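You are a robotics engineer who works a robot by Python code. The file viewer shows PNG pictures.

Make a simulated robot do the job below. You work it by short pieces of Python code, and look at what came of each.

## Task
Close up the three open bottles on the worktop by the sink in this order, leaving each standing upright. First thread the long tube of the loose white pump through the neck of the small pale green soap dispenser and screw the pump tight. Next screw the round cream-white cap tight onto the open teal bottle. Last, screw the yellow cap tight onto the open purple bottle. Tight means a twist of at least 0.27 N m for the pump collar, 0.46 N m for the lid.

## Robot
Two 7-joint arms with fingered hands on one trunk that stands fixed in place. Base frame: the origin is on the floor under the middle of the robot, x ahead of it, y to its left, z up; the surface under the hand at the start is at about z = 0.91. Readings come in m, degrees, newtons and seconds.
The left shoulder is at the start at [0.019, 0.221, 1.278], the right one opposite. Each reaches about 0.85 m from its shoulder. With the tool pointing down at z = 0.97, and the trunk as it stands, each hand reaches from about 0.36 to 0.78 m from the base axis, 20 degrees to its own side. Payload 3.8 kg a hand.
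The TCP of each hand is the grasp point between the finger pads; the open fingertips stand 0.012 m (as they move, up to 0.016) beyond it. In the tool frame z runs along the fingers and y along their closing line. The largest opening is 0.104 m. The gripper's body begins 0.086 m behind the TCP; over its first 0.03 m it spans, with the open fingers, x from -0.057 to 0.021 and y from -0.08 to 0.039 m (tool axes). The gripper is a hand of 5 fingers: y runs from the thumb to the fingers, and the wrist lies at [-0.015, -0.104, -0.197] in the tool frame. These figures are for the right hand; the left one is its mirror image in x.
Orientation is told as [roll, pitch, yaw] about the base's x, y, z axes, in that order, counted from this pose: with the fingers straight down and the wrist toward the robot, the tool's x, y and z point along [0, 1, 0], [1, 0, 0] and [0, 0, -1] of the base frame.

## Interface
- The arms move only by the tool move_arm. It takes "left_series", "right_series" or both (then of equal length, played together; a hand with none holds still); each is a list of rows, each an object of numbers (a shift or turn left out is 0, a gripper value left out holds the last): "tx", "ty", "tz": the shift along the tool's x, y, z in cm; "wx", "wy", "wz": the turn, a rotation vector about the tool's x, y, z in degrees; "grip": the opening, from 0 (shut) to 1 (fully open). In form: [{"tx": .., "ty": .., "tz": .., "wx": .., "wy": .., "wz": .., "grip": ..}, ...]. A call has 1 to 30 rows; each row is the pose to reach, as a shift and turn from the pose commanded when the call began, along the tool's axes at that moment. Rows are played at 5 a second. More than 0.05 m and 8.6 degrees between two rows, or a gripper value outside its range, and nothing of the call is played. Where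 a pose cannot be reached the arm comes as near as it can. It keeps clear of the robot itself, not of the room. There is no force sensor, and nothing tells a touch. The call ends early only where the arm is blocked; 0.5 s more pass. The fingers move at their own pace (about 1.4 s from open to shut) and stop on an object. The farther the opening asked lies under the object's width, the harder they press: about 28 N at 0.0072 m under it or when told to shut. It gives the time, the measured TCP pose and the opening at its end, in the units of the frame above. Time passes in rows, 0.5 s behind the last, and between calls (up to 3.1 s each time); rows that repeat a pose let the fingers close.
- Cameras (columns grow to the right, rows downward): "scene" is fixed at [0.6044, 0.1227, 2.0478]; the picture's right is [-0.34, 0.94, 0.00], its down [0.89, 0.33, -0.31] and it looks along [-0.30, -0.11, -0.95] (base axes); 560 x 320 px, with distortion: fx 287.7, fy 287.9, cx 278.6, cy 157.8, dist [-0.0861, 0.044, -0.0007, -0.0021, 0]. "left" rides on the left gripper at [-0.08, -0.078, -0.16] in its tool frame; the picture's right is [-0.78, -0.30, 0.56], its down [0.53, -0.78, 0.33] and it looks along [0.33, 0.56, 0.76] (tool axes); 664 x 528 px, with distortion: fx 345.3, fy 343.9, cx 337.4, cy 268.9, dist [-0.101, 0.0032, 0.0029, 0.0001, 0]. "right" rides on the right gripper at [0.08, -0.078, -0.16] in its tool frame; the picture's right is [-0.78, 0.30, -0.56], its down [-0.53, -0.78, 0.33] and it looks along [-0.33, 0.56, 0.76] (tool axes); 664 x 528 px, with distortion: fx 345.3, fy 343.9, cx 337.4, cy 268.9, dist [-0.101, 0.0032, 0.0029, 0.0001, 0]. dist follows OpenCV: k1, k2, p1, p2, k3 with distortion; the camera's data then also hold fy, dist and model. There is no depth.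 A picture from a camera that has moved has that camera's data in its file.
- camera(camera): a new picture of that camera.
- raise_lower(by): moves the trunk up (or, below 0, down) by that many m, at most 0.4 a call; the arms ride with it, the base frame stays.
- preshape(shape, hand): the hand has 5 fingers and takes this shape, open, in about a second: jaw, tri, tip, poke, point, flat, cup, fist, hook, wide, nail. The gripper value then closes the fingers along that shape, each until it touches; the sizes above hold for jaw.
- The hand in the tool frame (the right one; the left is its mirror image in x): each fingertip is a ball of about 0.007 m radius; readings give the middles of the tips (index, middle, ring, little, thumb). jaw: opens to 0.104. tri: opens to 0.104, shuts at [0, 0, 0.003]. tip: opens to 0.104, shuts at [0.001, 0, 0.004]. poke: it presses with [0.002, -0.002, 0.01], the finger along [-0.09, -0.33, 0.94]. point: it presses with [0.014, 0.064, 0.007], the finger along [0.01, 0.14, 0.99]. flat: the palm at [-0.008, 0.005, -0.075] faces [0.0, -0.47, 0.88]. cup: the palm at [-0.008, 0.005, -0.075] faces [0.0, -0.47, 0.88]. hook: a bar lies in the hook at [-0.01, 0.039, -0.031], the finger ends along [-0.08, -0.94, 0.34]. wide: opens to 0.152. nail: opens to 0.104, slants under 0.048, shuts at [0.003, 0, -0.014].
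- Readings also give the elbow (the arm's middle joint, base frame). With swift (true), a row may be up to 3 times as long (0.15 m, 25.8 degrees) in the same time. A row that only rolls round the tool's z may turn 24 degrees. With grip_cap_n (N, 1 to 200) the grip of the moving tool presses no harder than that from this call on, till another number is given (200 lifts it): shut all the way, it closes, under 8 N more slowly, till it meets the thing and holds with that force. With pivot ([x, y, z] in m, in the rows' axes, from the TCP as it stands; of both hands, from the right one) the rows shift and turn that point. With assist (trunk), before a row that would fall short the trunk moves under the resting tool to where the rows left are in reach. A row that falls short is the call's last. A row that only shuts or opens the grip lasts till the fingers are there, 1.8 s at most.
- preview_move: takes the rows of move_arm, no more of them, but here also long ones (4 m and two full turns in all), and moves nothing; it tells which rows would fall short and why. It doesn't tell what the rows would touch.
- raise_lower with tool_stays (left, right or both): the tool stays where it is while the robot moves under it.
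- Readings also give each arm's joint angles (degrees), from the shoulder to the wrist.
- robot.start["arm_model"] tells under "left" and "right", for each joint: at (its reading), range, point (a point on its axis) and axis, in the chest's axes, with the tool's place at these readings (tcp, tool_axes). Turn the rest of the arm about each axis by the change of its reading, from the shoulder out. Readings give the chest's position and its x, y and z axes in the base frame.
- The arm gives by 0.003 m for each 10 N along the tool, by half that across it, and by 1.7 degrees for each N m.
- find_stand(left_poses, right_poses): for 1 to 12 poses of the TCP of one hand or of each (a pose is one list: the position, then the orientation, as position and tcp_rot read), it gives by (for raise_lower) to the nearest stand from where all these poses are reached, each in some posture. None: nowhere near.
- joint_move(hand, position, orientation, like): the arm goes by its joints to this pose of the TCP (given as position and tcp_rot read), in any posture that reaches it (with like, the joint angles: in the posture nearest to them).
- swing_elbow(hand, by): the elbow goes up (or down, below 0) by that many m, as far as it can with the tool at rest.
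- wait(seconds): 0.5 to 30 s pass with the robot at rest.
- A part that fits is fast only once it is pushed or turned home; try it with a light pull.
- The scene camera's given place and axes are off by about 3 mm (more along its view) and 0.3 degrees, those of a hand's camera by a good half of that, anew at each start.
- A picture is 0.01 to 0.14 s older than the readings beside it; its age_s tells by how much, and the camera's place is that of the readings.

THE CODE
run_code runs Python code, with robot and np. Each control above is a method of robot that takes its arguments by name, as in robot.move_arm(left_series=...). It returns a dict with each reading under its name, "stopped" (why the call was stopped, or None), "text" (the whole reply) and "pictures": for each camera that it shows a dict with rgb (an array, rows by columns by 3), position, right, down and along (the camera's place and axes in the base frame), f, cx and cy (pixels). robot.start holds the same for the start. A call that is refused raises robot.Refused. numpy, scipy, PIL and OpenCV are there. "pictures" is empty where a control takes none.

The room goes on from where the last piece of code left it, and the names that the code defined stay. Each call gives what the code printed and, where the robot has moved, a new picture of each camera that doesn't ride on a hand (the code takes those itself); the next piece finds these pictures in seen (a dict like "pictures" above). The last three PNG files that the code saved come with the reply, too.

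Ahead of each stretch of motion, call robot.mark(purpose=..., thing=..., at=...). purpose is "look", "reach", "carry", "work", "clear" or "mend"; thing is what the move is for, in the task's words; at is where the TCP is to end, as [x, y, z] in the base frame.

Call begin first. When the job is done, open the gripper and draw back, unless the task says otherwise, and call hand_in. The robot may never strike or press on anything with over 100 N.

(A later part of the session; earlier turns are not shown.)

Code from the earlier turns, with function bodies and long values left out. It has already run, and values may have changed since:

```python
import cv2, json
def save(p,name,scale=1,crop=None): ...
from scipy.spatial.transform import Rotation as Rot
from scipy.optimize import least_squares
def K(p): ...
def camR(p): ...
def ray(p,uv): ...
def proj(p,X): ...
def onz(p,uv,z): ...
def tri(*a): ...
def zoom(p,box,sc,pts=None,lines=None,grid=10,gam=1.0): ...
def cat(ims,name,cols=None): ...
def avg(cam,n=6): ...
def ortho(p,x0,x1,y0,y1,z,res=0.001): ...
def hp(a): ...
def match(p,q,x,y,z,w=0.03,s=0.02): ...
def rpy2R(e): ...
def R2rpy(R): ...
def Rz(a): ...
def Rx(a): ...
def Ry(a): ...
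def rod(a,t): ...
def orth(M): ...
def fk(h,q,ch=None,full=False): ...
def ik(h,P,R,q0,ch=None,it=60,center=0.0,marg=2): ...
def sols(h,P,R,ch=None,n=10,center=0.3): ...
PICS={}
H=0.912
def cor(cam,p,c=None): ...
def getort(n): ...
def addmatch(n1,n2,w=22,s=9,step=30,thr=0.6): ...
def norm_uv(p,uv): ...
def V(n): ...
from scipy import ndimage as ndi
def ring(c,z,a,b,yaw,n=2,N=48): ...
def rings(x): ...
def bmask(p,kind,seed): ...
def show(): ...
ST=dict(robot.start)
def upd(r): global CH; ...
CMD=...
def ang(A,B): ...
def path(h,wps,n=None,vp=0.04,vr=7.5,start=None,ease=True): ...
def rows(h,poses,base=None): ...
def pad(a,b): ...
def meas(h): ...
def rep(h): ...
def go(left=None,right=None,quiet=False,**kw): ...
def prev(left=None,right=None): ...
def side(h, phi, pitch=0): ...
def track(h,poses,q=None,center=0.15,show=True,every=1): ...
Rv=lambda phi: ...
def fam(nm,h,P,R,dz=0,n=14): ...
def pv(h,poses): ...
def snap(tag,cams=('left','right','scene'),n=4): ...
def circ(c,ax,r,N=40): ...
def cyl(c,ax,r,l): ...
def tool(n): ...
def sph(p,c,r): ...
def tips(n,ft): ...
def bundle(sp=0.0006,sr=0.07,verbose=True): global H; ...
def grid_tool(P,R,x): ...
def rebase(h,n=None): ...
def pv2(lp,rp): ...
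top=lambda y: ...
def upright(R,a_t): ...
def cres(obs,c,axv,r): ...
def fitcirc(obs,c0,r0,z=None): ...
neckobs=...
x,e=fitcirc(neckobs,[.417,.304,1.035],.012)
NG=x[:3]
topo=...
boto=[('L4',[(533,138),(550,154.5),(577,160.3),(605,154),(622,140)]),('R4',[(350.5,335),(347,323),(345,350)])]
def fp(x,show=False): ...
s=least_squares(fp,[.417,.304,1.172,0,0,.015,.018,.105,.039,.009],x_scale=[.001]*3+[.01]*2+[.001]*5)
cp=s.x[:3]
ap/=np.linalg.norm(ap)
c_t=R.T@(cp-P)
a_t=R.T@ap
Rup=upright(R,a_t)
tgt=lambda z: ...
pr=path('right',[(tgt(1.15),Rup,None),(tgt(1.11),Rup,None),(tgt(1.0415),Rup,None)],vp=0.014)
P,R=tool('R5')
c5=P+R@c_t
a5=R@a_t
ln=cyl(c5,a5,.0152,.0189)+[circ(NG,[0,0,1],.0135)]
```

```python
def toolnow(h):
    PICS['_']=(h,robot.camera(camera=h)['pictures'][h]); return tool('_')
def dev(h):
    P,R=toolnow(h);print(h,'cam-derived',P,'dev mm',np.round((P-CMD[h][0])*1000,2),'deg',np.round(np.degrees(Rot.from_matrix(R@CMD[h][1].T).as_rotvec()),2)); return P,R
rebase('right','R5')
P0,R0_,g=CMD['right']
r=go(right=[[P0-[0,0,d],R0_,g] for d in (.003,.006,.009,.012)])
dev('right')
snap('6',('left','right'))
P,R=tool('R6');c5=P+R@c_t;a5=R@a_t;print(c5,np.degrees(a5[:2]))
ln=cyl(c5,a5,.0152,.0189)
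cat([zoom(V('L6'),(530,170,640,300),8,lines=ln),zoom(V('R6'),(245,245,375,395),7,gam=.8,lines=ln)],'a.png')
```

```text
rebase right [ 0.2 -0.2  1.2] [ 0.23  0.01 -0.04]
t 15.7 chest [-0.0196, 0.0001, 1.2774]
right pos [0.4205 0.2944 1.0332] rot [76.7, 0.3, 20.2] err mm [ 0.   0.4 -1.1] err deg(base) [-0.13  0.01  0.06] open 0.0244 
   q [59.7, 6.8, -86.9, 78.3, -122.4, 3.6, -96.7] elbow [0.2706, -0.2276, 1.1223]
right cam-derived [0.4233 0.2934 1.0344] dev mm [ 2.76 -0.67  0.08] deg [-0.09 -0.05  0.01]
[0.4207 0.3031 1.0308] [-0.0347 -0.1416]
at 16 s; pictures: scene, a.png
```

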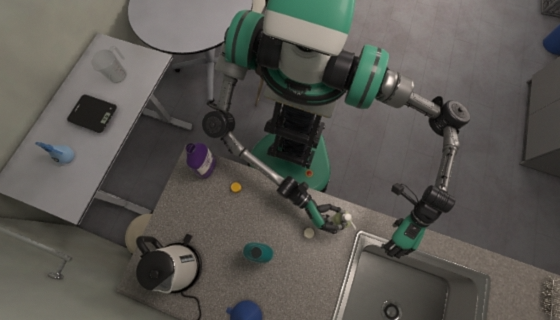

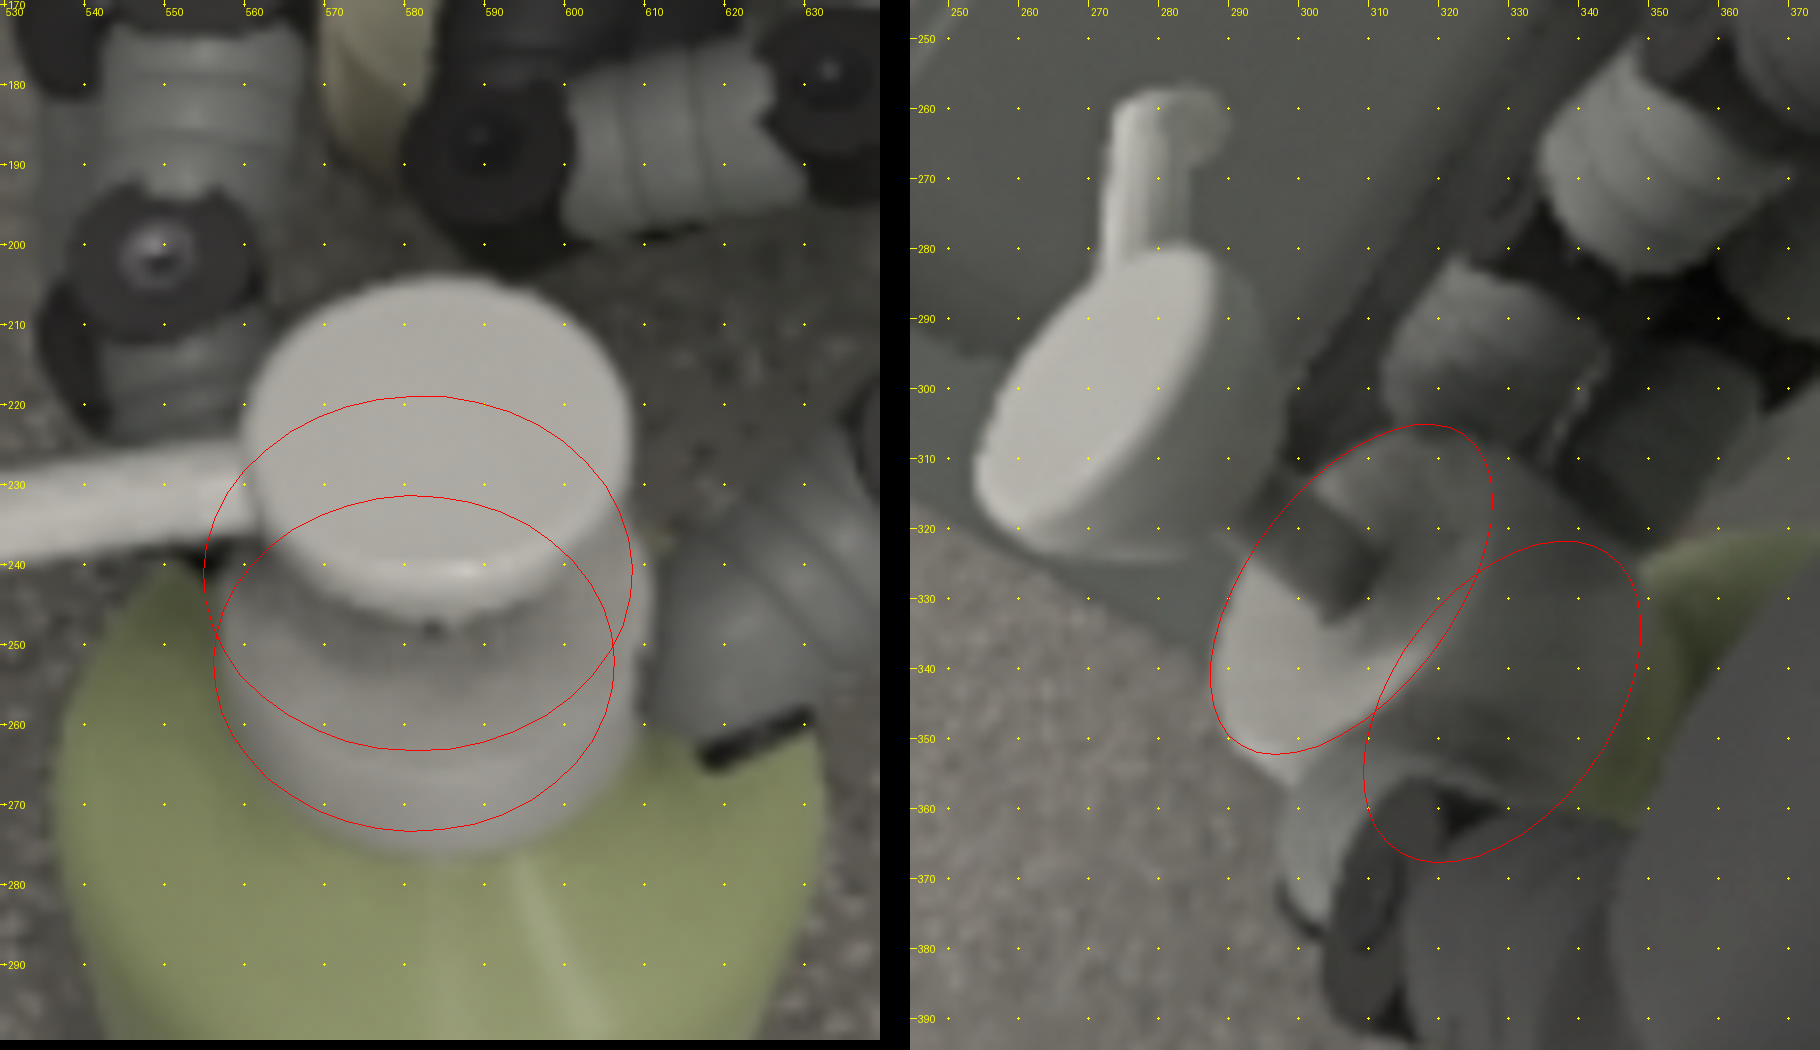

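```python
def headfit(n,c0,r=0.0118):
    # outline of the head's top disc, far half, by edges
    p=V(n);g=p['rgb'].astype(np.float32).mean(2)
    m=(g>150);lab,_=ndi.label(ndi.binary_opening(m,np.ones((15,15))));u,v=proj(p,c0)[0];k=lab[int(v),int(u)]
    vv,uu=np.nonzero(lab==k);return uu.mean(),vv.mean(),vv.min()
def shift(n1,n2,box,s=14):
    a=PICS[n1][1]['rgb'].astype(np.float32).mean(2);b=PICS[n2][1]['rgb'].astype(np.float32).mean(2);x0,y0,x1,y1=box
    r=cv2.matchTemplate(b[y0-s:y1+s,x0-s:x1+s],a[y0:y1,x0:x1],cv2.TM_CCOEFF_NORMED);_,m,_,(j,i)=cv2.minMaxLoc(r)
    if not(0<i<2*s and 0<j<2*s): return None
    di=.5*(r[i-1,j]-r[i+1,j])/(r[i-1,j]-2*r[i,j]+r[i+1,j]);dj=.5*(r[i,j-1]-r[i,j+1])/(r[i,j-1]-2*r[i,j]+r[i,j+1])
    return round(float(j-s+dj),2),round(float(i-s+di),2),round(m,3)
P0,R0_,g=CMD['right']
r=go(right=[[P0-[0,0,d],R0_,g] for d in (.002,.004,.006)])
snap('7',('left','right'))
print('head 5-6',shift('L5','L6',(556,192,614,240)),'6-7',shift('L6','L7',(556,200,614,246)))
print('finger 5-6',shift('L5','L6',(536,184,562,206)),'6-7',shift('L6','L7',(536,192,562,214)))
print('bottle',shift('L4','L7',(540,285,630,335)),'in hand',shift('R6','R7',(252,278,290,325)))
cat([zoom(V('L7'),(530,170,640,300),8),zoom(V('R7'),(245,245,375,395),7,gam=.8,lines=None)],'a.png')
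```

```text
t 16.6 chest [-0.0212, 0.0014, 1.2774]
right pos [0.4176 0.2946 1.031 ] rot [76.9, 0.0, 20.3] err mm [-2.9  0.6  2.7] err deg(base) [ 0.16 -0.2   0.15] open 0.0244 
   q [59.5, 6.7, -87.4, 77.9, -122.4, 2.7, -96.9] elbow [0.2663, -0.2226, 1.117]
head 5-6 (-2.11, 8.12, 0.968) 6-7 (1.66, 4.35, 0.988)
finger 5-6 (0.62, 8.24, 0.95) 6-7 (1.71, 4.03, 0.971)
bottle (0.64, 0.48, 0.966) in hand (-1.33, -0.31, 0.991)
at 17 s; pictures: scene, a.png
```

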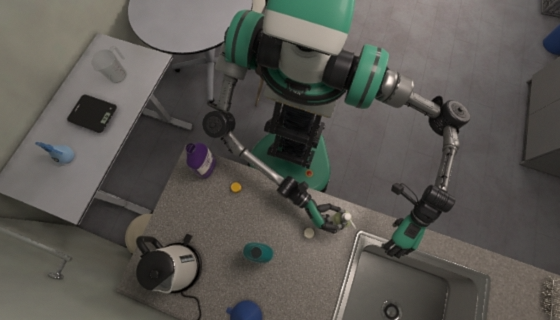

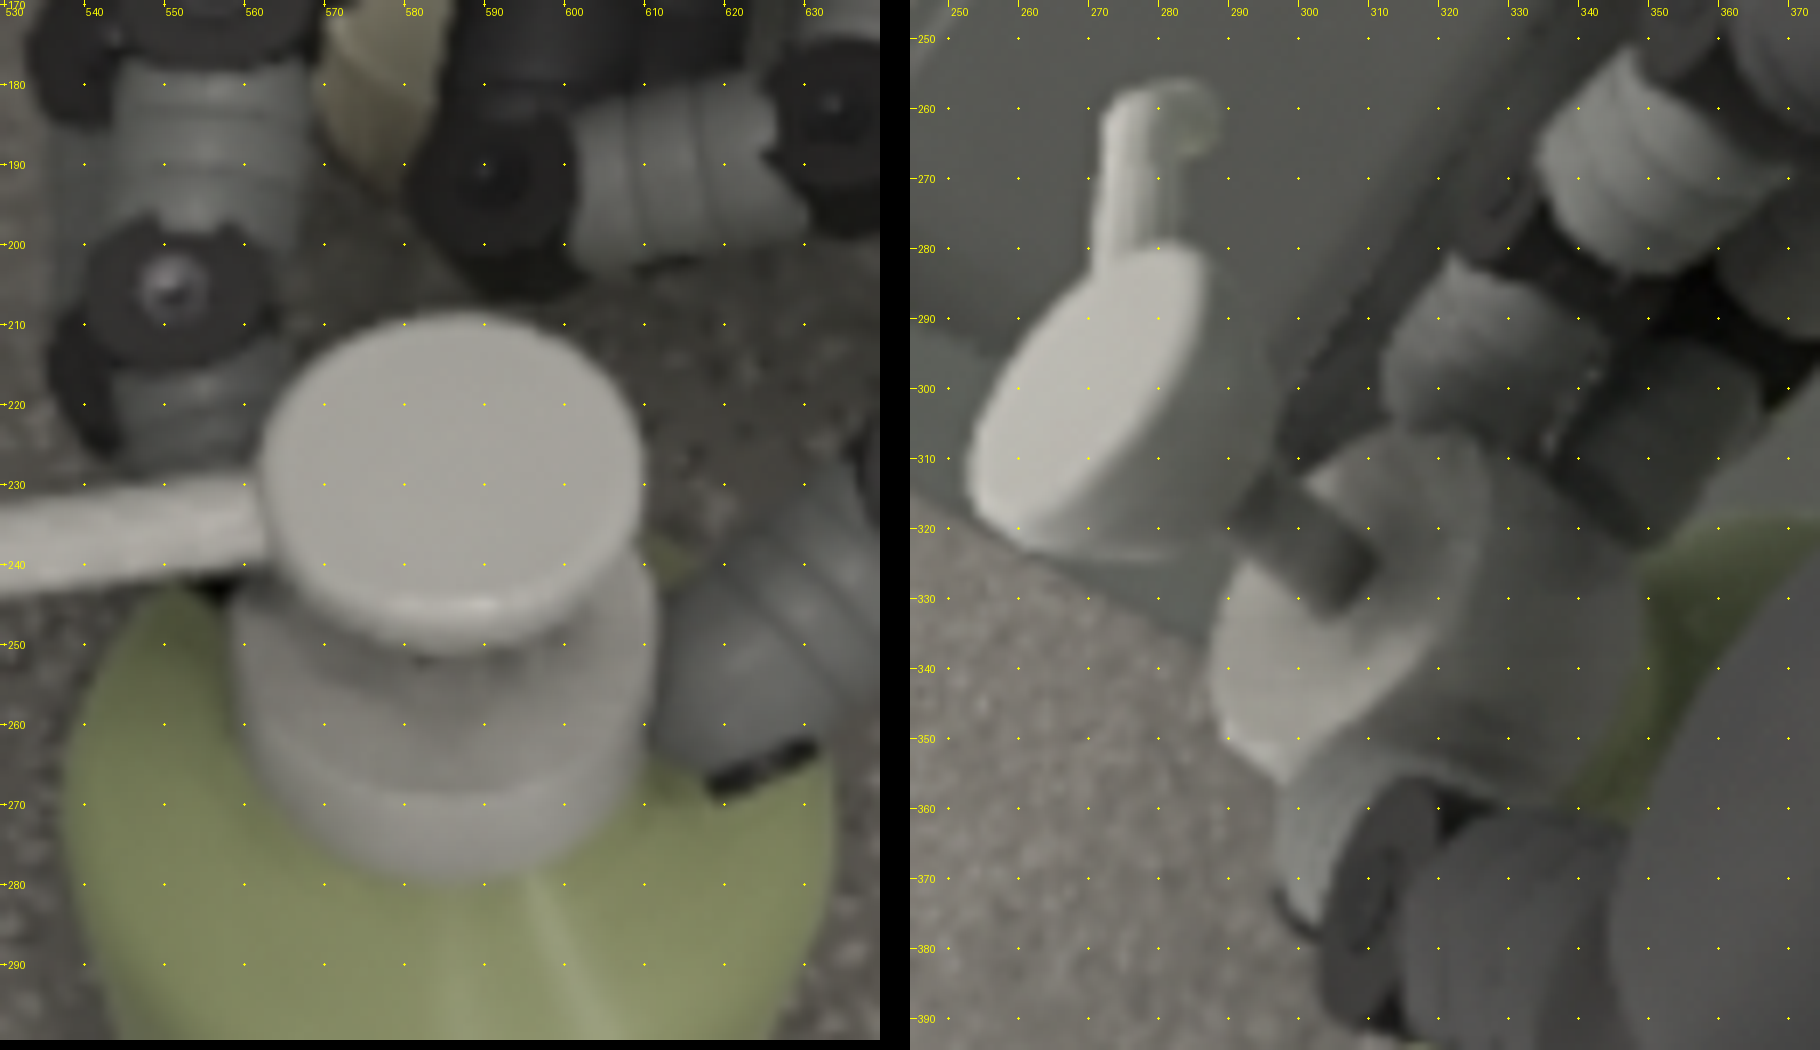

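```python
Pc,Rc,_=CMD['right']
p=V('L7')
for nm,uv,xx in (('ring pip',(590.5,191),-.027+.008),('ring dip',(633.5,183),-.026+.008),('index dip',(551,205),.008+.007)):
    o,d=ray(p,uv);o=Rc.T@(o-Pc);d=Rc.T@d;print(nm,o+d*(xx-o[0])/d[0])
print(Pc,R2rpy(Rc),ST['right_fingertips'])
cat([zoom(V('L7'),(440,20,664,340),4,gam=.7,grid=20)],'a.png')
for z in (0.985,0.98,0.975):
  for pitch in (14,20):
    Rh=side('right',110,pitch);Ph=np.array([NG[0],NG[1],z])-0.003*Rh[:,2]
    low=min((Ph+Rh@np.array(v))[2] for v in [(-.058,0,-.06),(-.05,0.03,-.04),(-.058,0,-.129)])
    w=Ph+Rh@[-.015,-.104,-.197]
    print(z,pitch,round(low,3),w,pv('right',[[Ph,Rh,1]]))
```

```text
ring pip [-0.019   0.0162 -0.0343]
ring dip [-0.018  -0.0074 -0.0478]
index dip [ 0.015   0.0279 -0.0089]
[0.4205 0.294  1.0283] [76.8209  0.2463 20.1453] [[0.0068, 0.0201, 0.0042], [-0.0087, 0.0198, 0.0026], [-0.0248, -0.0041, -0.066], [-0.0372, -0.0049, -0.0711], [0.0006, -0.0192, 0.0026]]
0.985 14 0.944 [0.3877 0.0826 1.0188] every row is in reach
0.985 20 0.952 [0.3861 0.087  1.0393] every row is in reach
0.98 14 0.939 [0.3877 0.0826 1.0138] every row is in reach
0.98 20 0.947 [0.3861 0.087  1.0343] every row is in reach
0.975 14 0.934 [0.3877 0.0826 1.0088] every row is in reach
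0.975 20 0.942 [0.3861 0.087  1.0293] every row is in reach
at 17 s; pictures: scene, a.png
```

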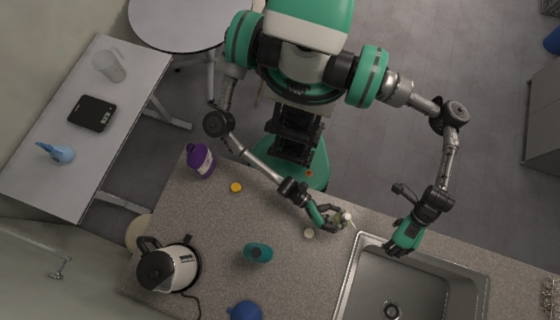

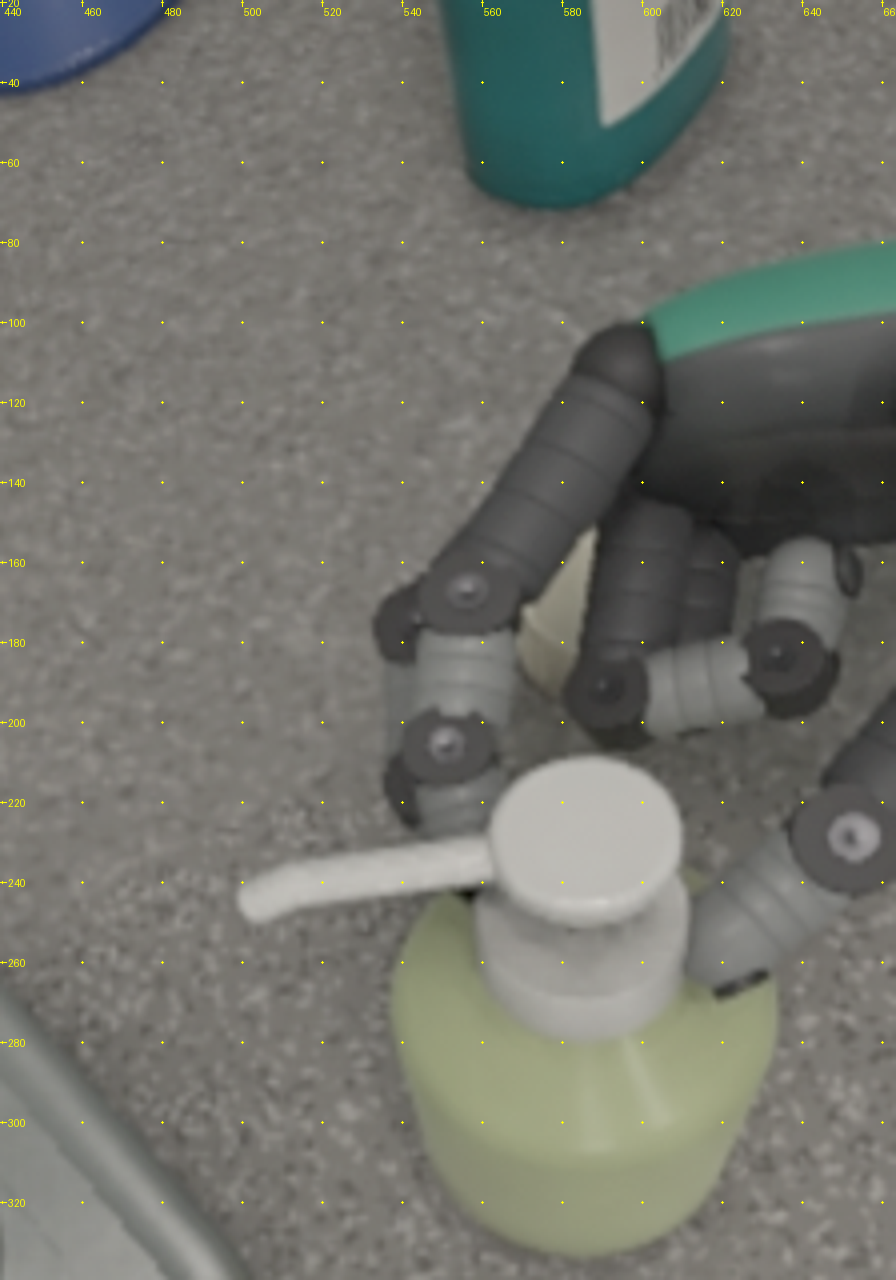

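```python
Pc,Rc,_=CMD['right']
Rh=side('right',110,17);Ph=np.array([NG[0],NG[1],0.979])-0.004*np.array([np.cos(np.radians(110)),np.sin(np.radians(110)),0])
up=Pc+[0,0,.001]
pr=[[Pc,Rc,.6],[up,Rc,.85],[up,Rc,.85],[up,Rc,.85]]
pr+=path('right',[(Ph,Rh,.85)],start=pr[-1],vp=.014)
pr+=[[Ph,Rh,.75],[Ph,Rh,.66],[Ph,Rh,.6],[Ph,Rh,.5]]
CX={'left':np.array([0.002,0,0]),'right':np.array([-0.002,0,0])}
def onaxis(h,N,z,y,cx=None):
    R=top(y);return np.array([N[0],N[1],z])-R@(CX[h] if cx is None else cx),R
for y0 in (150,135,125):
    lp=[[np.array([0.43,0.38,1.13]),top(y0/2),.5],[*onaxis('left',NG,1.1,y0),.5]]+[[*onaxis('left',NG,1.028,y),.3] for y in range(y0,-151,-20)]
    print(y0,pv2(lp,[[Ph,Rh,.5]]))
```

```text
150 left hand would fall short: row 2, 3, 4 (row 2: joint 2, 7 at its end (1 is at the shoulder); short by 0.01 m and 8.0 degrees; another posture of the arm reaches the last pose; with assist the robot looks for a place from which the rows are in reach)
135 every row is in reach
125 every row is in reach
at 17 s; pictures: scene
```

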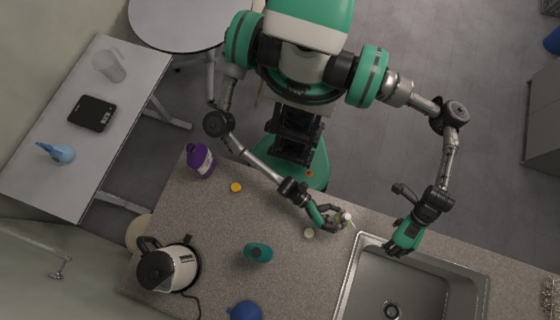

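```python
Y0=128
Pa,Ra=onaxis('left',NG,1.088,Y0)
pl=path('left',[(np.array([0.43,0.37,1.125]),top(55),.55),(Pa+[0,0,.015],top(Y0-12),.5),(Pa,Ra,.5)],vr=8)
print(len(pl),len(pr),pv2(pl,pr))
robot.mark(purpose='reach',thing='pale green soap dispenser and its pump collar',at=list(map(float,Ph)))
r=go(left=pl,right=pr);print(r['right_fingertips'])
snap('8')
save(V('R8'),'r.png',1.5);save(V('L8'),'l.png',1.5)
```

```text
19 14 every row is in reach
t 21.0 chest [-0.0199, 0.0002, 1.2789]
left pos [0.4195 0.3047 1.0893] rot [0.0, 0.2, 128.1] err mm [ 0.2 -0.5  1.3] err deg(base) [-0.16 -0.12  0.1 ] open 0.0528 
   q [-49.7, 141.2, 40.1, 98.1, 110.9, -101.8, 168.9] elbow [0.2204, 0.3908, 1.4109]
right pos [0.4185 0.2993 0.9786] rot [72.7, -0.1, 20.2] err mm [-0.6 -0.9 -0.4] err deg(base) [-0.25 -0.2   0.2 ] open 0.0562 
   q [58.4, 3.3, -91.9, 70.7, -123.0, 0.0, -98.6] elbow [0.2629, -0.2087, 1.1155]
[[0.0083, 0.035, 0.004], [-0.0094, 0.0354, 0.0037], [-0.0247, -0.0061, -0.0643], [-0.037, -0.0065, -0.0702], [0.0001, -0.037, 0.0029]]
at 21 s; pictures: scene, r.png, l.png
```

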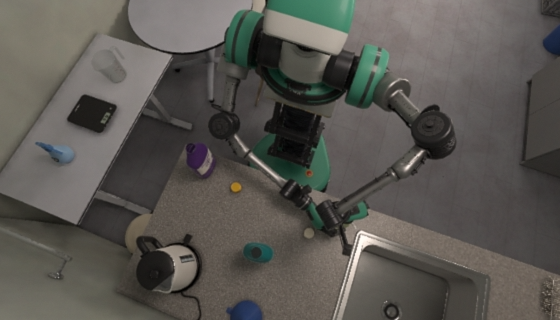

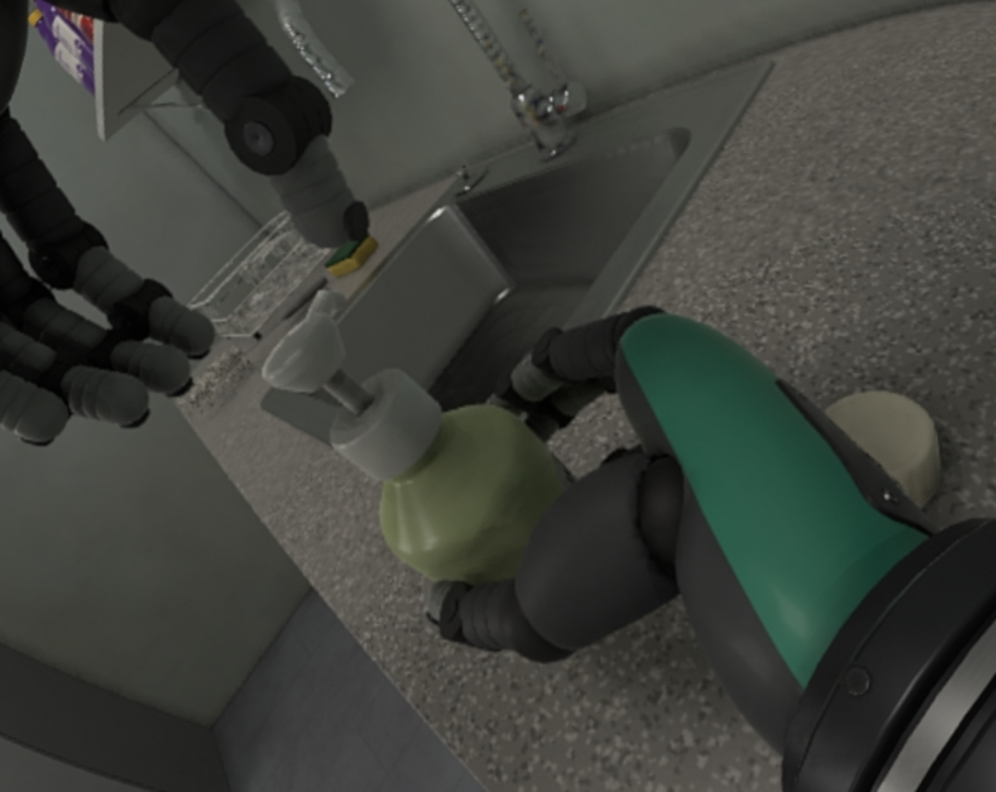

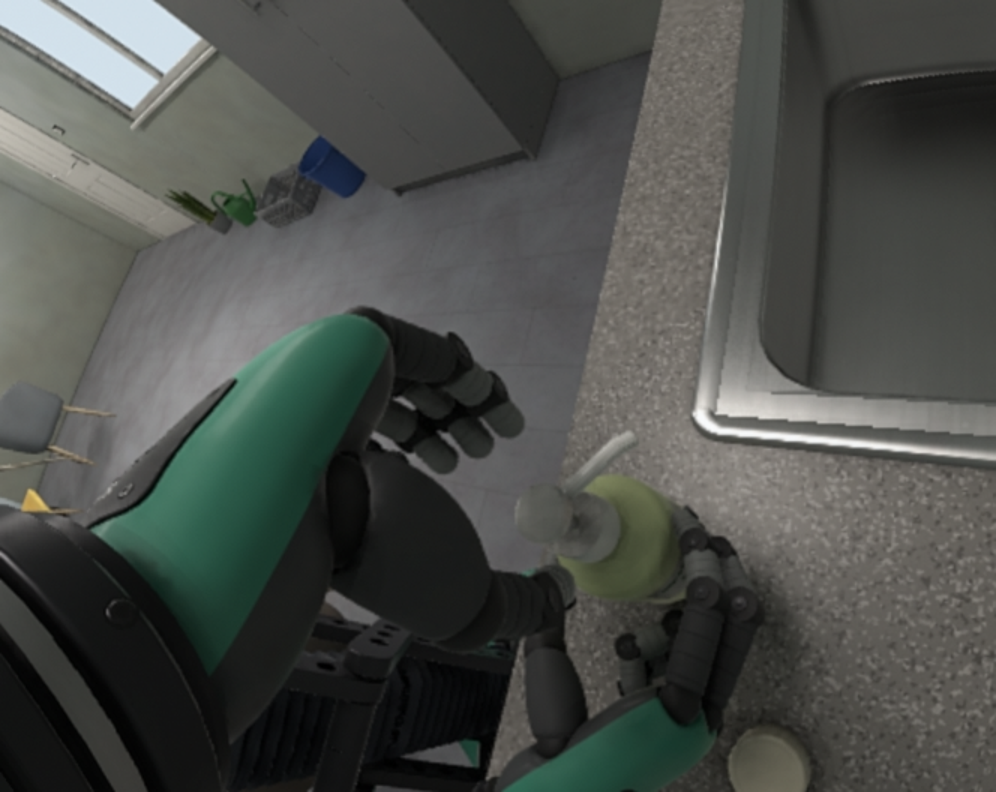

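```python
print(addmatch('L8','L4',step=15),addmatch('L8','L0',step=15),addmatch('R8','L4',step=15),addmatch('R8','R1',step=15),addmatch('R8','L0',step=15))
bundle(sp=0.001,sr=0.1)
x,e=fitcirc(neckobs,[.417,.304,1.035],.012);print('neck',x,e);NG=x[:3]
def pumpl(c,a=(0,0,1)):
    a=np.array(a,float);return cyl(np.array(c),a,.0152,.0189)+[circ(np.array(c)+a*.038,a,.0118)]
ln=pumpl([NG[0],NG[1],1.025])+[circ([NG[0],NG[1],.9956],[0,0,1],.0318)]
cat([zoom(V('L8'),(330,275,470,415),6,lines=ln,gam=.8),zoom(V('R8'),(165,185,385,405),4.5,gam=.7,lines=ln)],'a.png')
```

```text
13 19 103 105 118
left [-0.6  0.8  1.9] [-0.   -0.02 -0.1 ] sd [0.5 0.6 0.8] [0.11 0.11 0.1 ]
right [ 2.8 -0.7  2.5] [-0.11 -0.03 -0.14] sd [0.5 0.6 0.9] [0.12 0.1  0.08]
scene [0.1 0.8 1.2] [-0.1   0.03  0.1 ] sd [2.7 2.6 2.3] [0.15 0.13 0.12]
   L0 [ 0.15 -0.37  0.18] [ 0.01 -0.01 -0.06]
   L4 [ 0.02  0.01 -0.03] [0.02 0.01 0.02]
   L8 [ 0.07 -0.04 -0.04] [ 0.  0. -0.]
   R0 [0.28 0.58 0.04] [-0.06  0.02 -0.02]
   R1 [-0.21  0.64  0.29] [-0.05 -0.01 -0.  ]
   R2 [ 0.12 -0.27 -0.17] [0.02 0.   0.01]
   R4 [-0.69 -0.25  0.62] [ 0.01 -0.08 -0.01]
   R8 [-0.06 -0.18 -0.08] [ 0.02 -0.   -0.01]
H 0.9111 0.001 med res mm 0.0418638931584392
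neck [0.4176 0.3041 1.0284 0.0125] 0.2
at 21 s; pictures: a.png
```

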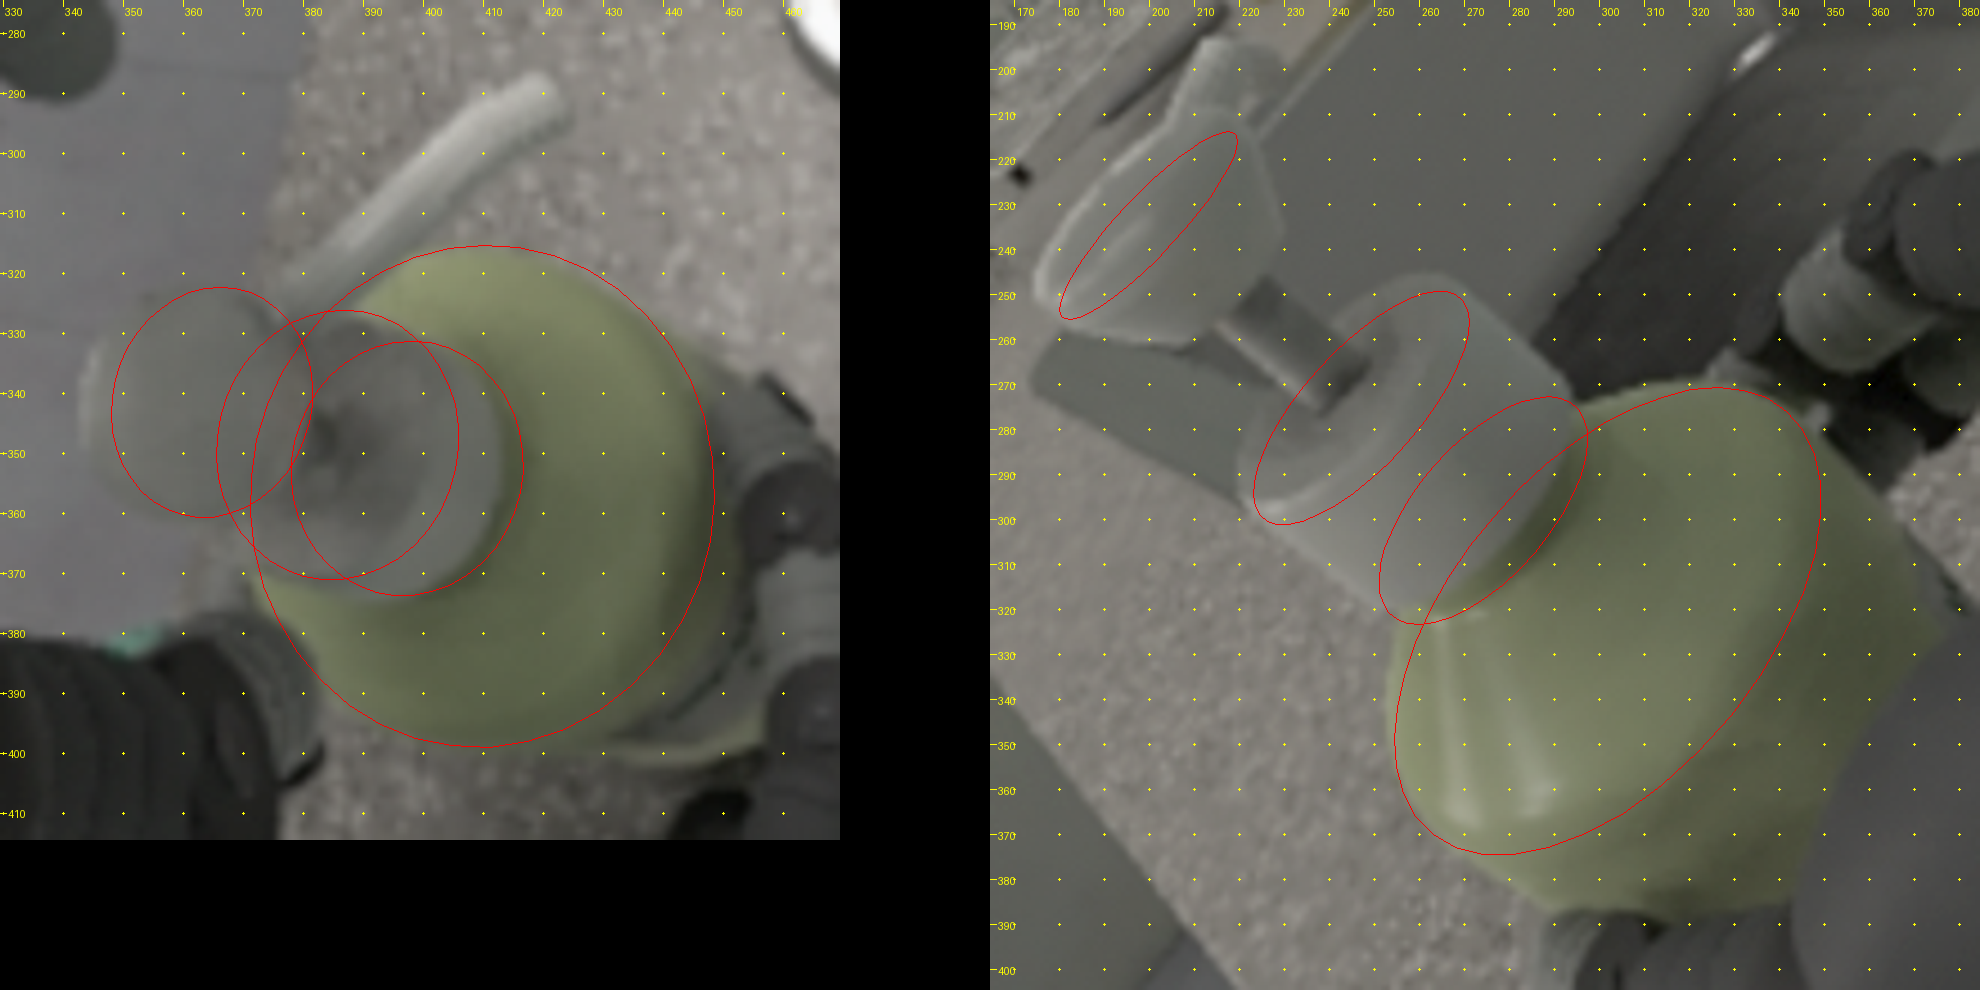

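```python
print(tri((V('L8'),(360.5,342)),(V('R8'),(195.5,231))))
def fitcap(topo,boto,c0,r,l,free=False):
    def f(x):
        a=np.array([x[3],x[4],1]);a/=np.linalg.norm(a)
        return np.r_[cres(topo,x[:3]+a*l/2,a,r),cres(boto,x[:3]-a*l/2,a,r),x[3:5]/(.05 if free else .003)]
    s=least_squares(f,np.r_[c0,0,0],x_scale=[.001]*3+[.01]*2);return s.x[:3],np.degrees(s.x[3:]),np.abs(s.fun).mean()
print(fitcap([('R8',[(219.5,290),(221.5,297),(262,245),(252,247)])],[('R8',[(293.5,278),(283,302),(257,319),(272,313)]),('L8',[(413,352),(408,367),(392,374),(408,337)])],[.4176,.304,1.028],.0152,.0189))
print(fitcirc([('R8',[(253,345),(259,363),(310,269.5),(325,267.5)]),('L8',[(409,315.8),(395,319.5),(372,372),(410,400),(425,318.5)])],[.4176,.304,.9956],.0318))
print(CMD['left'][0],tool('L8')[0],meas('left')[0])
```

```text
(array([0.417 , 0.303 , 1.0656]), [0.0003, 0.0003])
(array([0.4174, 0.3032, 1.0285]), array([-0.0044, -0.0025]), np.float64(0.4463728199960187))
(array([0.4186, 0.3035, 0.9982, 0.0316]), np.float64(0.35))
[0.4193 0.3052 1.088 ] [0.4198 0.3058 1.0891] [0.4195 0.3047 1.0893]
at 21 s; pictures: none, as the robot has not moved
```

```python
NG2=np.array([0.4173,0.3032])
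Pa,Ra=onaxis('left',NG2,1.030,Y0)
pl=path('left',[(Pa,Ra,.46)],vp=.016)
pl+=[[Pa,Ra,.15]]
robot.mark(purpose='reach',thing='pump collar',at=list(map(float,Pa)))
r=go(left=pl,grip_cap_n=22);print(r['left_fingertips'])
snap('9',('left','right'))
cat([zoom(V('L9'),(260,210,470,440),4,gam=.8),zoom(V('R9'),(145,165,385,405),4,gam=.7)],'a.png')
print(shift('R8','R9',(180,205,225,258)),shift('R8','R9',(520,80,640,200)))
```

```text
t 23.9 chest [-0.0203, -0.0005, 1.2811]
left pos [0.4184 0.3049 1.0299] rot [-0.1, 0.2, 127.9] err mm [-0.5  0.5 -0.1] err deg(base) [-0.1 -0.2 -0.1] open 0.0238 
   q [-57.0, 142.0, 39.3, 97.5, 107.5, -95.7, 171.3] elbow [0.2379, 0.3828, 1.3838]
[[-0.0068, 0.0199, 0.0032], [0.0104, 0.0198, 0.0038], [0.0275, 0.0139, -0.0006], [0.0427, 0.0156, -0.0122], [-0.0016, -0.0189, 0.0023]]
(-0.17, -1.22, 0.554) (1.16, 0.1, 0.974)
at 24 s; pictures: scene, a.png
```

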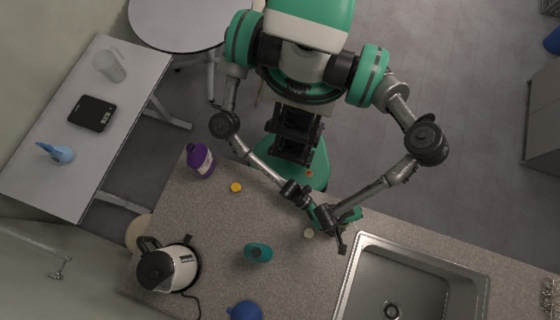

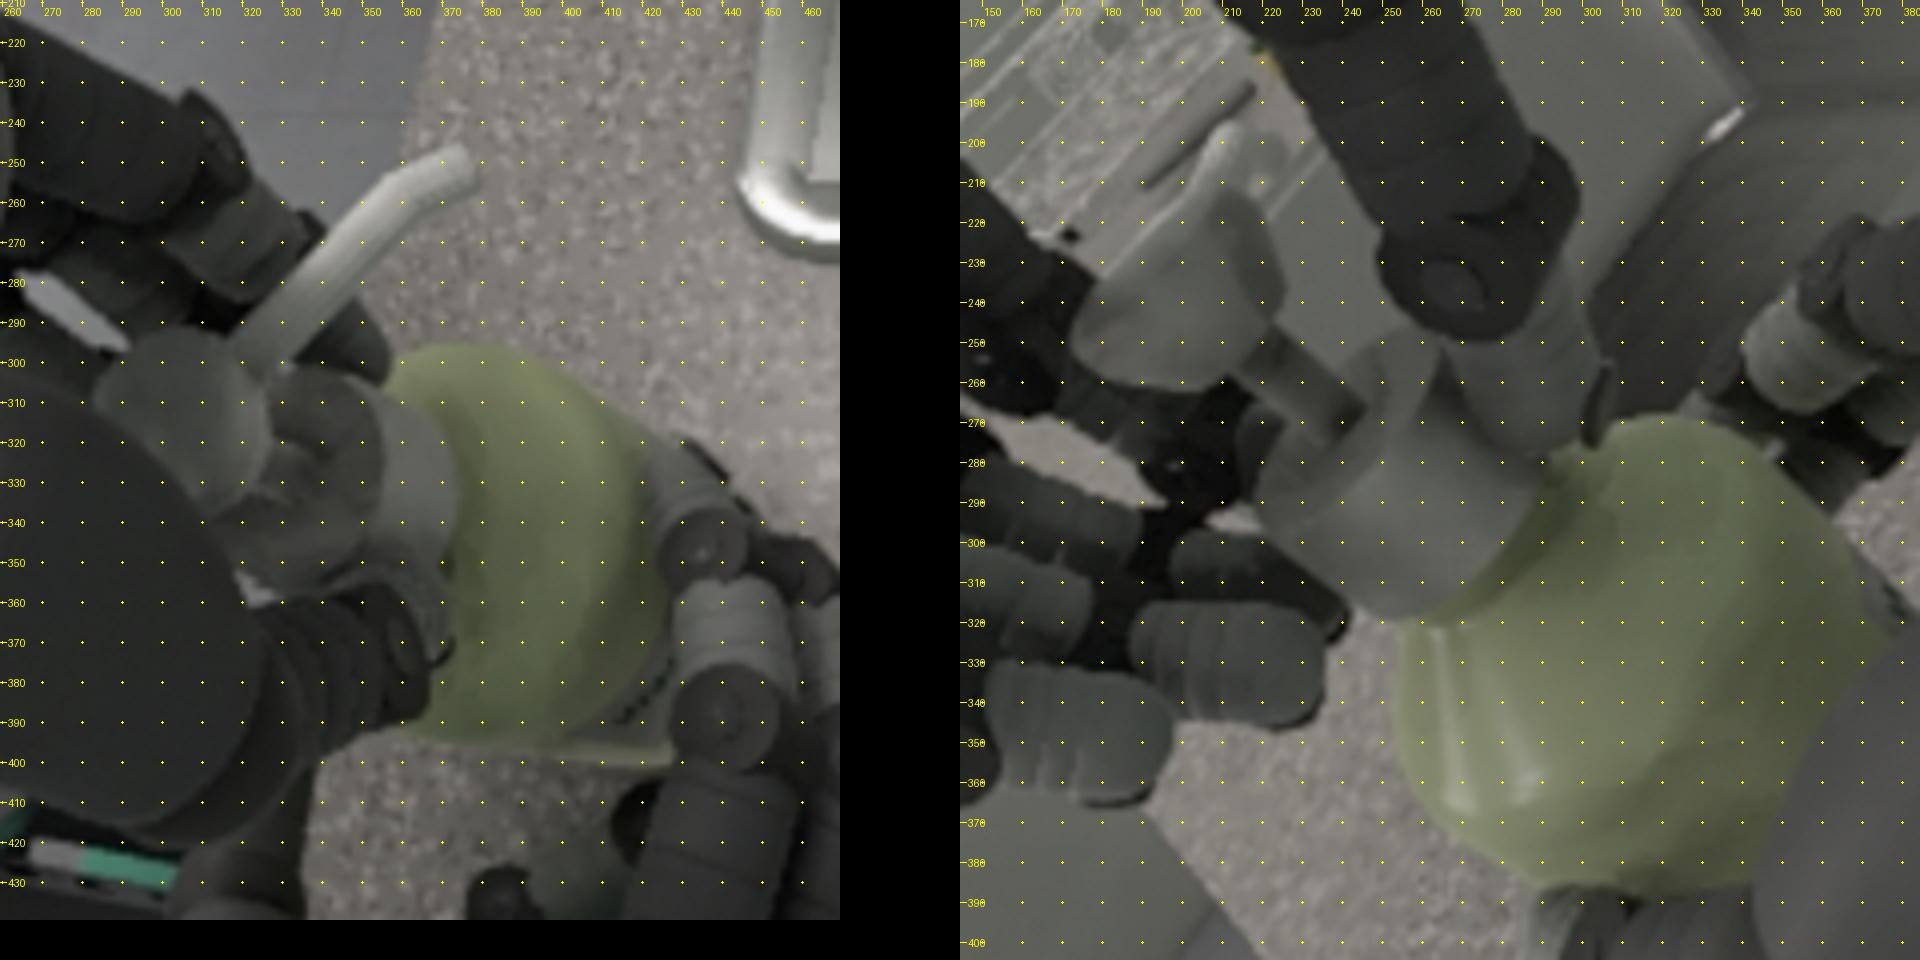

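```python
def turn(h,N,y0,y1,z0,z1,g=None,step=8.3,cx=None,ease=True):
    g=CMD[h][2] if g is None else g
    n=int(np.ceil(abs(y1-y0)/step+(1 if ease else 0)));w=np.ones(n)
    if ease and n>=3: w[0]=.55;w[-1]=.45
    return [[*onaxis(h,N,z0+(z1-z0)*s,y0+(y1-y0)*s,cx),g] for s in np.cumsum(w)/w.sum()]
def relpose(n1,n2,boxes=None):
    """camera motion between two pictures of one camera, from worktop texture; result in base axes, at the TCP"""
    p=V(n1);h=PICS[n1][0]
    a=cv2.cvtColor(PICS[n1][1]['rgb'],cv2.COLOR_RGB2GRAY);b=cv2.cvtColor(PICS[n2][1]['rgb'],cv2.COLOR_RGB2GRAY)
    f=lambda g:np.clip(128+500*(cv2.GaussianBlur(g.astype(np.float32),(0,0),1)/(cv2.GaussianBlur(g.astype(np.float32),(0,0),6)+1)-1),0,255).astype(np.uint8)
    a,b=f(a),f(b)
    pts=np.array([(u,v) for u in range(15,650,10) for v in range(15,515,10)],np.float32)
    d=norm_uv(p,pts)@camR(p).T;X=p['position']+d*((H-p['position'][2])/d[:,2:])
    ok=(d[:,2]<0)&(X[:,0]>.335)&(X[:,0]<.9)&(X[:,1]>-.385)&((X[:,1]<.37)|(X[:,0]<.40))&(X[:,1]<1.2)
    a_=a.astype(np.float32)-128;e=np.sqrt(cv2.blur(a_*a_,(15,15)));mx=ndi.maximum_filter(np.abs(a_),15);mn=ndi.minimum_filter(np.sqrt(cv2.blur(a_*a_,(7,7))),15)
    iu,iv=pts[:,0].astype(int),pts[:,1].astype(int)
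    ok&=(mn[iv,iu]>5)&(mx[iv,iu]<120)
    pts=pts[ok];X=X[ok]
    q,st,_=cv2.calcOpticalFlowPyrLK(a,b,pts,None,winSize=(17,17),maxLevel=2)
    ok=st[:,0]==1;q=q[ok];X=X[ok];nq=norm_uv(p,q)[:,:2]
    P,R=tool(n1);o=p['position'];Rm=camR(p)
    def res(x):
        Q=Rot.from_rotvec(x[3:]).as_matrix();c=(X-(P+x[:3]+Q@(o-P)))@(Q@Rm);return ((c[:,:2]/c[:,2:]-nq)*345).ravel()
    s=least_squares(res,np.zeros(6),loss='cauchy',f_scale=.15,x_scale=.001)
    return 'shift mm',np.round(s.x[:3]*1000,2),'turn deg',np.round(np.degrees(s.x[3:]),3),len(X),round(float(np.median(np.abs(s.fun))),3)
print(relpose('R8','R9'))
robot.mark(purpose='work',thing='pump collar',at=[0.417,0.303,1.027])
r=go(left=turn('left',NG2,128,-32,1.030,1.028));print(r['left_fingertips']);rep('right')
snap('10',('left','right'))
print(relpose('R9','R10'));print('nozzle in hand',shift('L9','L10',(335,243,382,275)))
cat([zoom(V('L10'),(260,210,470,440),4,gam=.8),zoom(V('R10'),(145,165,385,405),4,gam=.7)],'a.png')
```

```text
Traceback (most recent call last):
  File "code39", line 27, in <module>
    print(relpose('R8','R9'))
          ~~~~~~~^^^^^^^^^^^
  File "code39", line 18, in relpose
    ok&=(mn[iv,iu]>5)&(mx[iv,iu]<120)
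ValueError: non-broadcastable output operand with shape (1,) doesn't match the broadcast shape (3200,)
at 24 s; pictures: none, as the robot has not moved
```

```python
def norm_uv(p,uv):
    n=cv2.undistortPointsIter(np.array(uv,float).reshape(-1,1,2),K(p),np.array(p['dist'],float),None,None,(3,100,1e-10)).reshape(-1,2); return np.c_[n,np.ones(len(n))]
bundle(sp=0.001,sr=0.1)
x,e=fitcirc(neckobs,[.417,.304,1.035],.012);print('neck',x,e)
print(fitcap([('R8',[(219.5,290),(221.5,297),(262,245),(252,247)])],[('R8',[(293.5,278),(283,302),(257,319),(272,313)]),('L8',[(413,352),(408,367),(392,374),(408,337)])],[.4176,.304,1.028],.0152,.0189))
l,r0,r1,s_=V('L0'),V('R0'),V('R1'),V('S0')
print('collar',tri((l,(563.8,274.7)),(r0,(40.7,238)),(r1,(272.9,353))))
print('cream top',tri((l,(519.6,332.3)),(s_,(308.6,232.5)),(r1,(104.3,328.5))))
print('teal neck',tri((l,(545,140.7)),(r0,(104.4,133.5)),(s_,(255.8,252.1)),(r1,(566.2,179))))
print('yellow',tri((r0,(127.8,377.2)),(s_,(235.6,186.6))))
print('purple neck',tri((r0,(254,456)),(s_,(190.3,147.8))))
print(relpose('R8','R9'))
```

```text
left [-0.8  0.3  2.2] [-0.08  0.05 -0.07] sd [0.4 0.4 0.6] [0.07 0.07 0.07]
right [2.5 0.  3.7] [ 0.03  0.05 -0.1 ] sd [0.3 0.3 0.6] [0.05 0.05 0.05]
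scene [ 0.3  6.9 -0.6] [0.24 0.02 0.11] sd [1.1 1.1 1.4] [0.05 0.05 0.06]
   L0 [-0.1  -1.35  0.62] [-0.03  0.01 -0.11]
   L4 [ 0.15 -0.58 -0.1 ] [ 0.04 -0.01  0.02]
   L8 [0.04 0.3  0.02] [0.02 0.02 0.06]
   R0 [0.77 1.24 0.95] [-0.05 -0.13 -0.07]
   R1 [-0.65  1.14 -0.57] [-0.04  0.04 -0.  ]
   R2 [ 0.63  0.47 -0.99] [ 0.04 -0.08  0.05]
   R4 [-0.5  -0.39  2.11] [-0.01  0.01 -0.02]
   R8 [-1.37 -0.32 -0.31] [-0.    0.1   0.02]
H 0.9116 0.0007 med res mm 0.06507689462581513
neck [0.418  0.304  1.0297 0.0124] 0.27
(array([0.417 , 0.3034, 1.029 ]), array([-0.0082,  0.0113]), np.float64(0.39832281528583324))
collar (array([0.5459, 0.1019, 0.9299]), [0.0004, 0.0001, 0.0003])
cream top (array([0.5002, 0.2059, 0.9334]), [0.0004, 0.0003, 0.0004])
teal neck (array([0.6292, 0.0587, 1.1444]), [0.0004, 0.0004, 0.001, 0.0007])
yellow (array([ 0.4297, -0.1221,  0.9311]), [0.0001, 0.0001])
purple neck (array([ 0.3926, -0.273 ,  1.1391]), [0.0007, 0.0007])
('shift mm', array([-0.44,  0.37,  0.41]), 'turn deg', array([ 0.055, -0.026,  0.069]), 854, 0.054)
at 24 s; pictures: none, as the robot has not moved
```

```python
NG2=np.array([0.4175,0.3035])
robot.mark(purpose='work',thing='pump collar',at=[0.417,0.303,1.027])
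r=go(left=turn('left',NG2,128,-32,1.030,1.028));print(r['left_fingertips']);rep('right')
snap('10',('left','right'))
print(relpose('R9','R10'));print('nozzle in hand',shift('L9','L10',(335,243,382,275)))
cat([zoom(V('L10'),(260,210,470,440),4,gam=.8),zoom(V('R10'),(145,165,385,405),4,gam=.7)],'a.png')
```

```text
t 28.6 chest [-0.0212, -0.0004, 1.2792]
left pos [0.4161 0.3019 1.0295] rot [0.0, 0.0, -32.2] err mm [-0.3  0.1  1.5] err deg(base) [ 0.   0.  -0.2] open 0.0221 
   q [-9.3, 110.7, -7.6, 122.2, 99.5, -26.4, -2.1] elbow [0.0692, 0.4987, 1.3701]
[[-0.0047, 0.0194, 0.0035], [0.012, 0.0181, 0.0038], [0.0272, 0.0128, 0.0005], [0.0431, 0.0151, -0.0116], [-0.0025, -0.019, 0.0029]]
right pos [0.4189 0.2996 0.979 ] rot [72.6, 0.1, 19.9] err mm [-0.2 -0.6  0. ] err deg(base) [-0.41 -0.04 -0.1 ] open 0.0551 
   q [58.5, 3.2, -92.1, 70.4, -122.9, -0.1, -98.5] elbow [0.2606, -0.2051, 1.1173]
('shift mm', array([ 0.78, -0.09, -0.18]), 'turn deg', array([-0.116,  0.137, -0.161]), 790, 0.055)
nozzle in hand (-0.14, 1.15, 0.69)
at 29 s; pictures: scene, a.png
```

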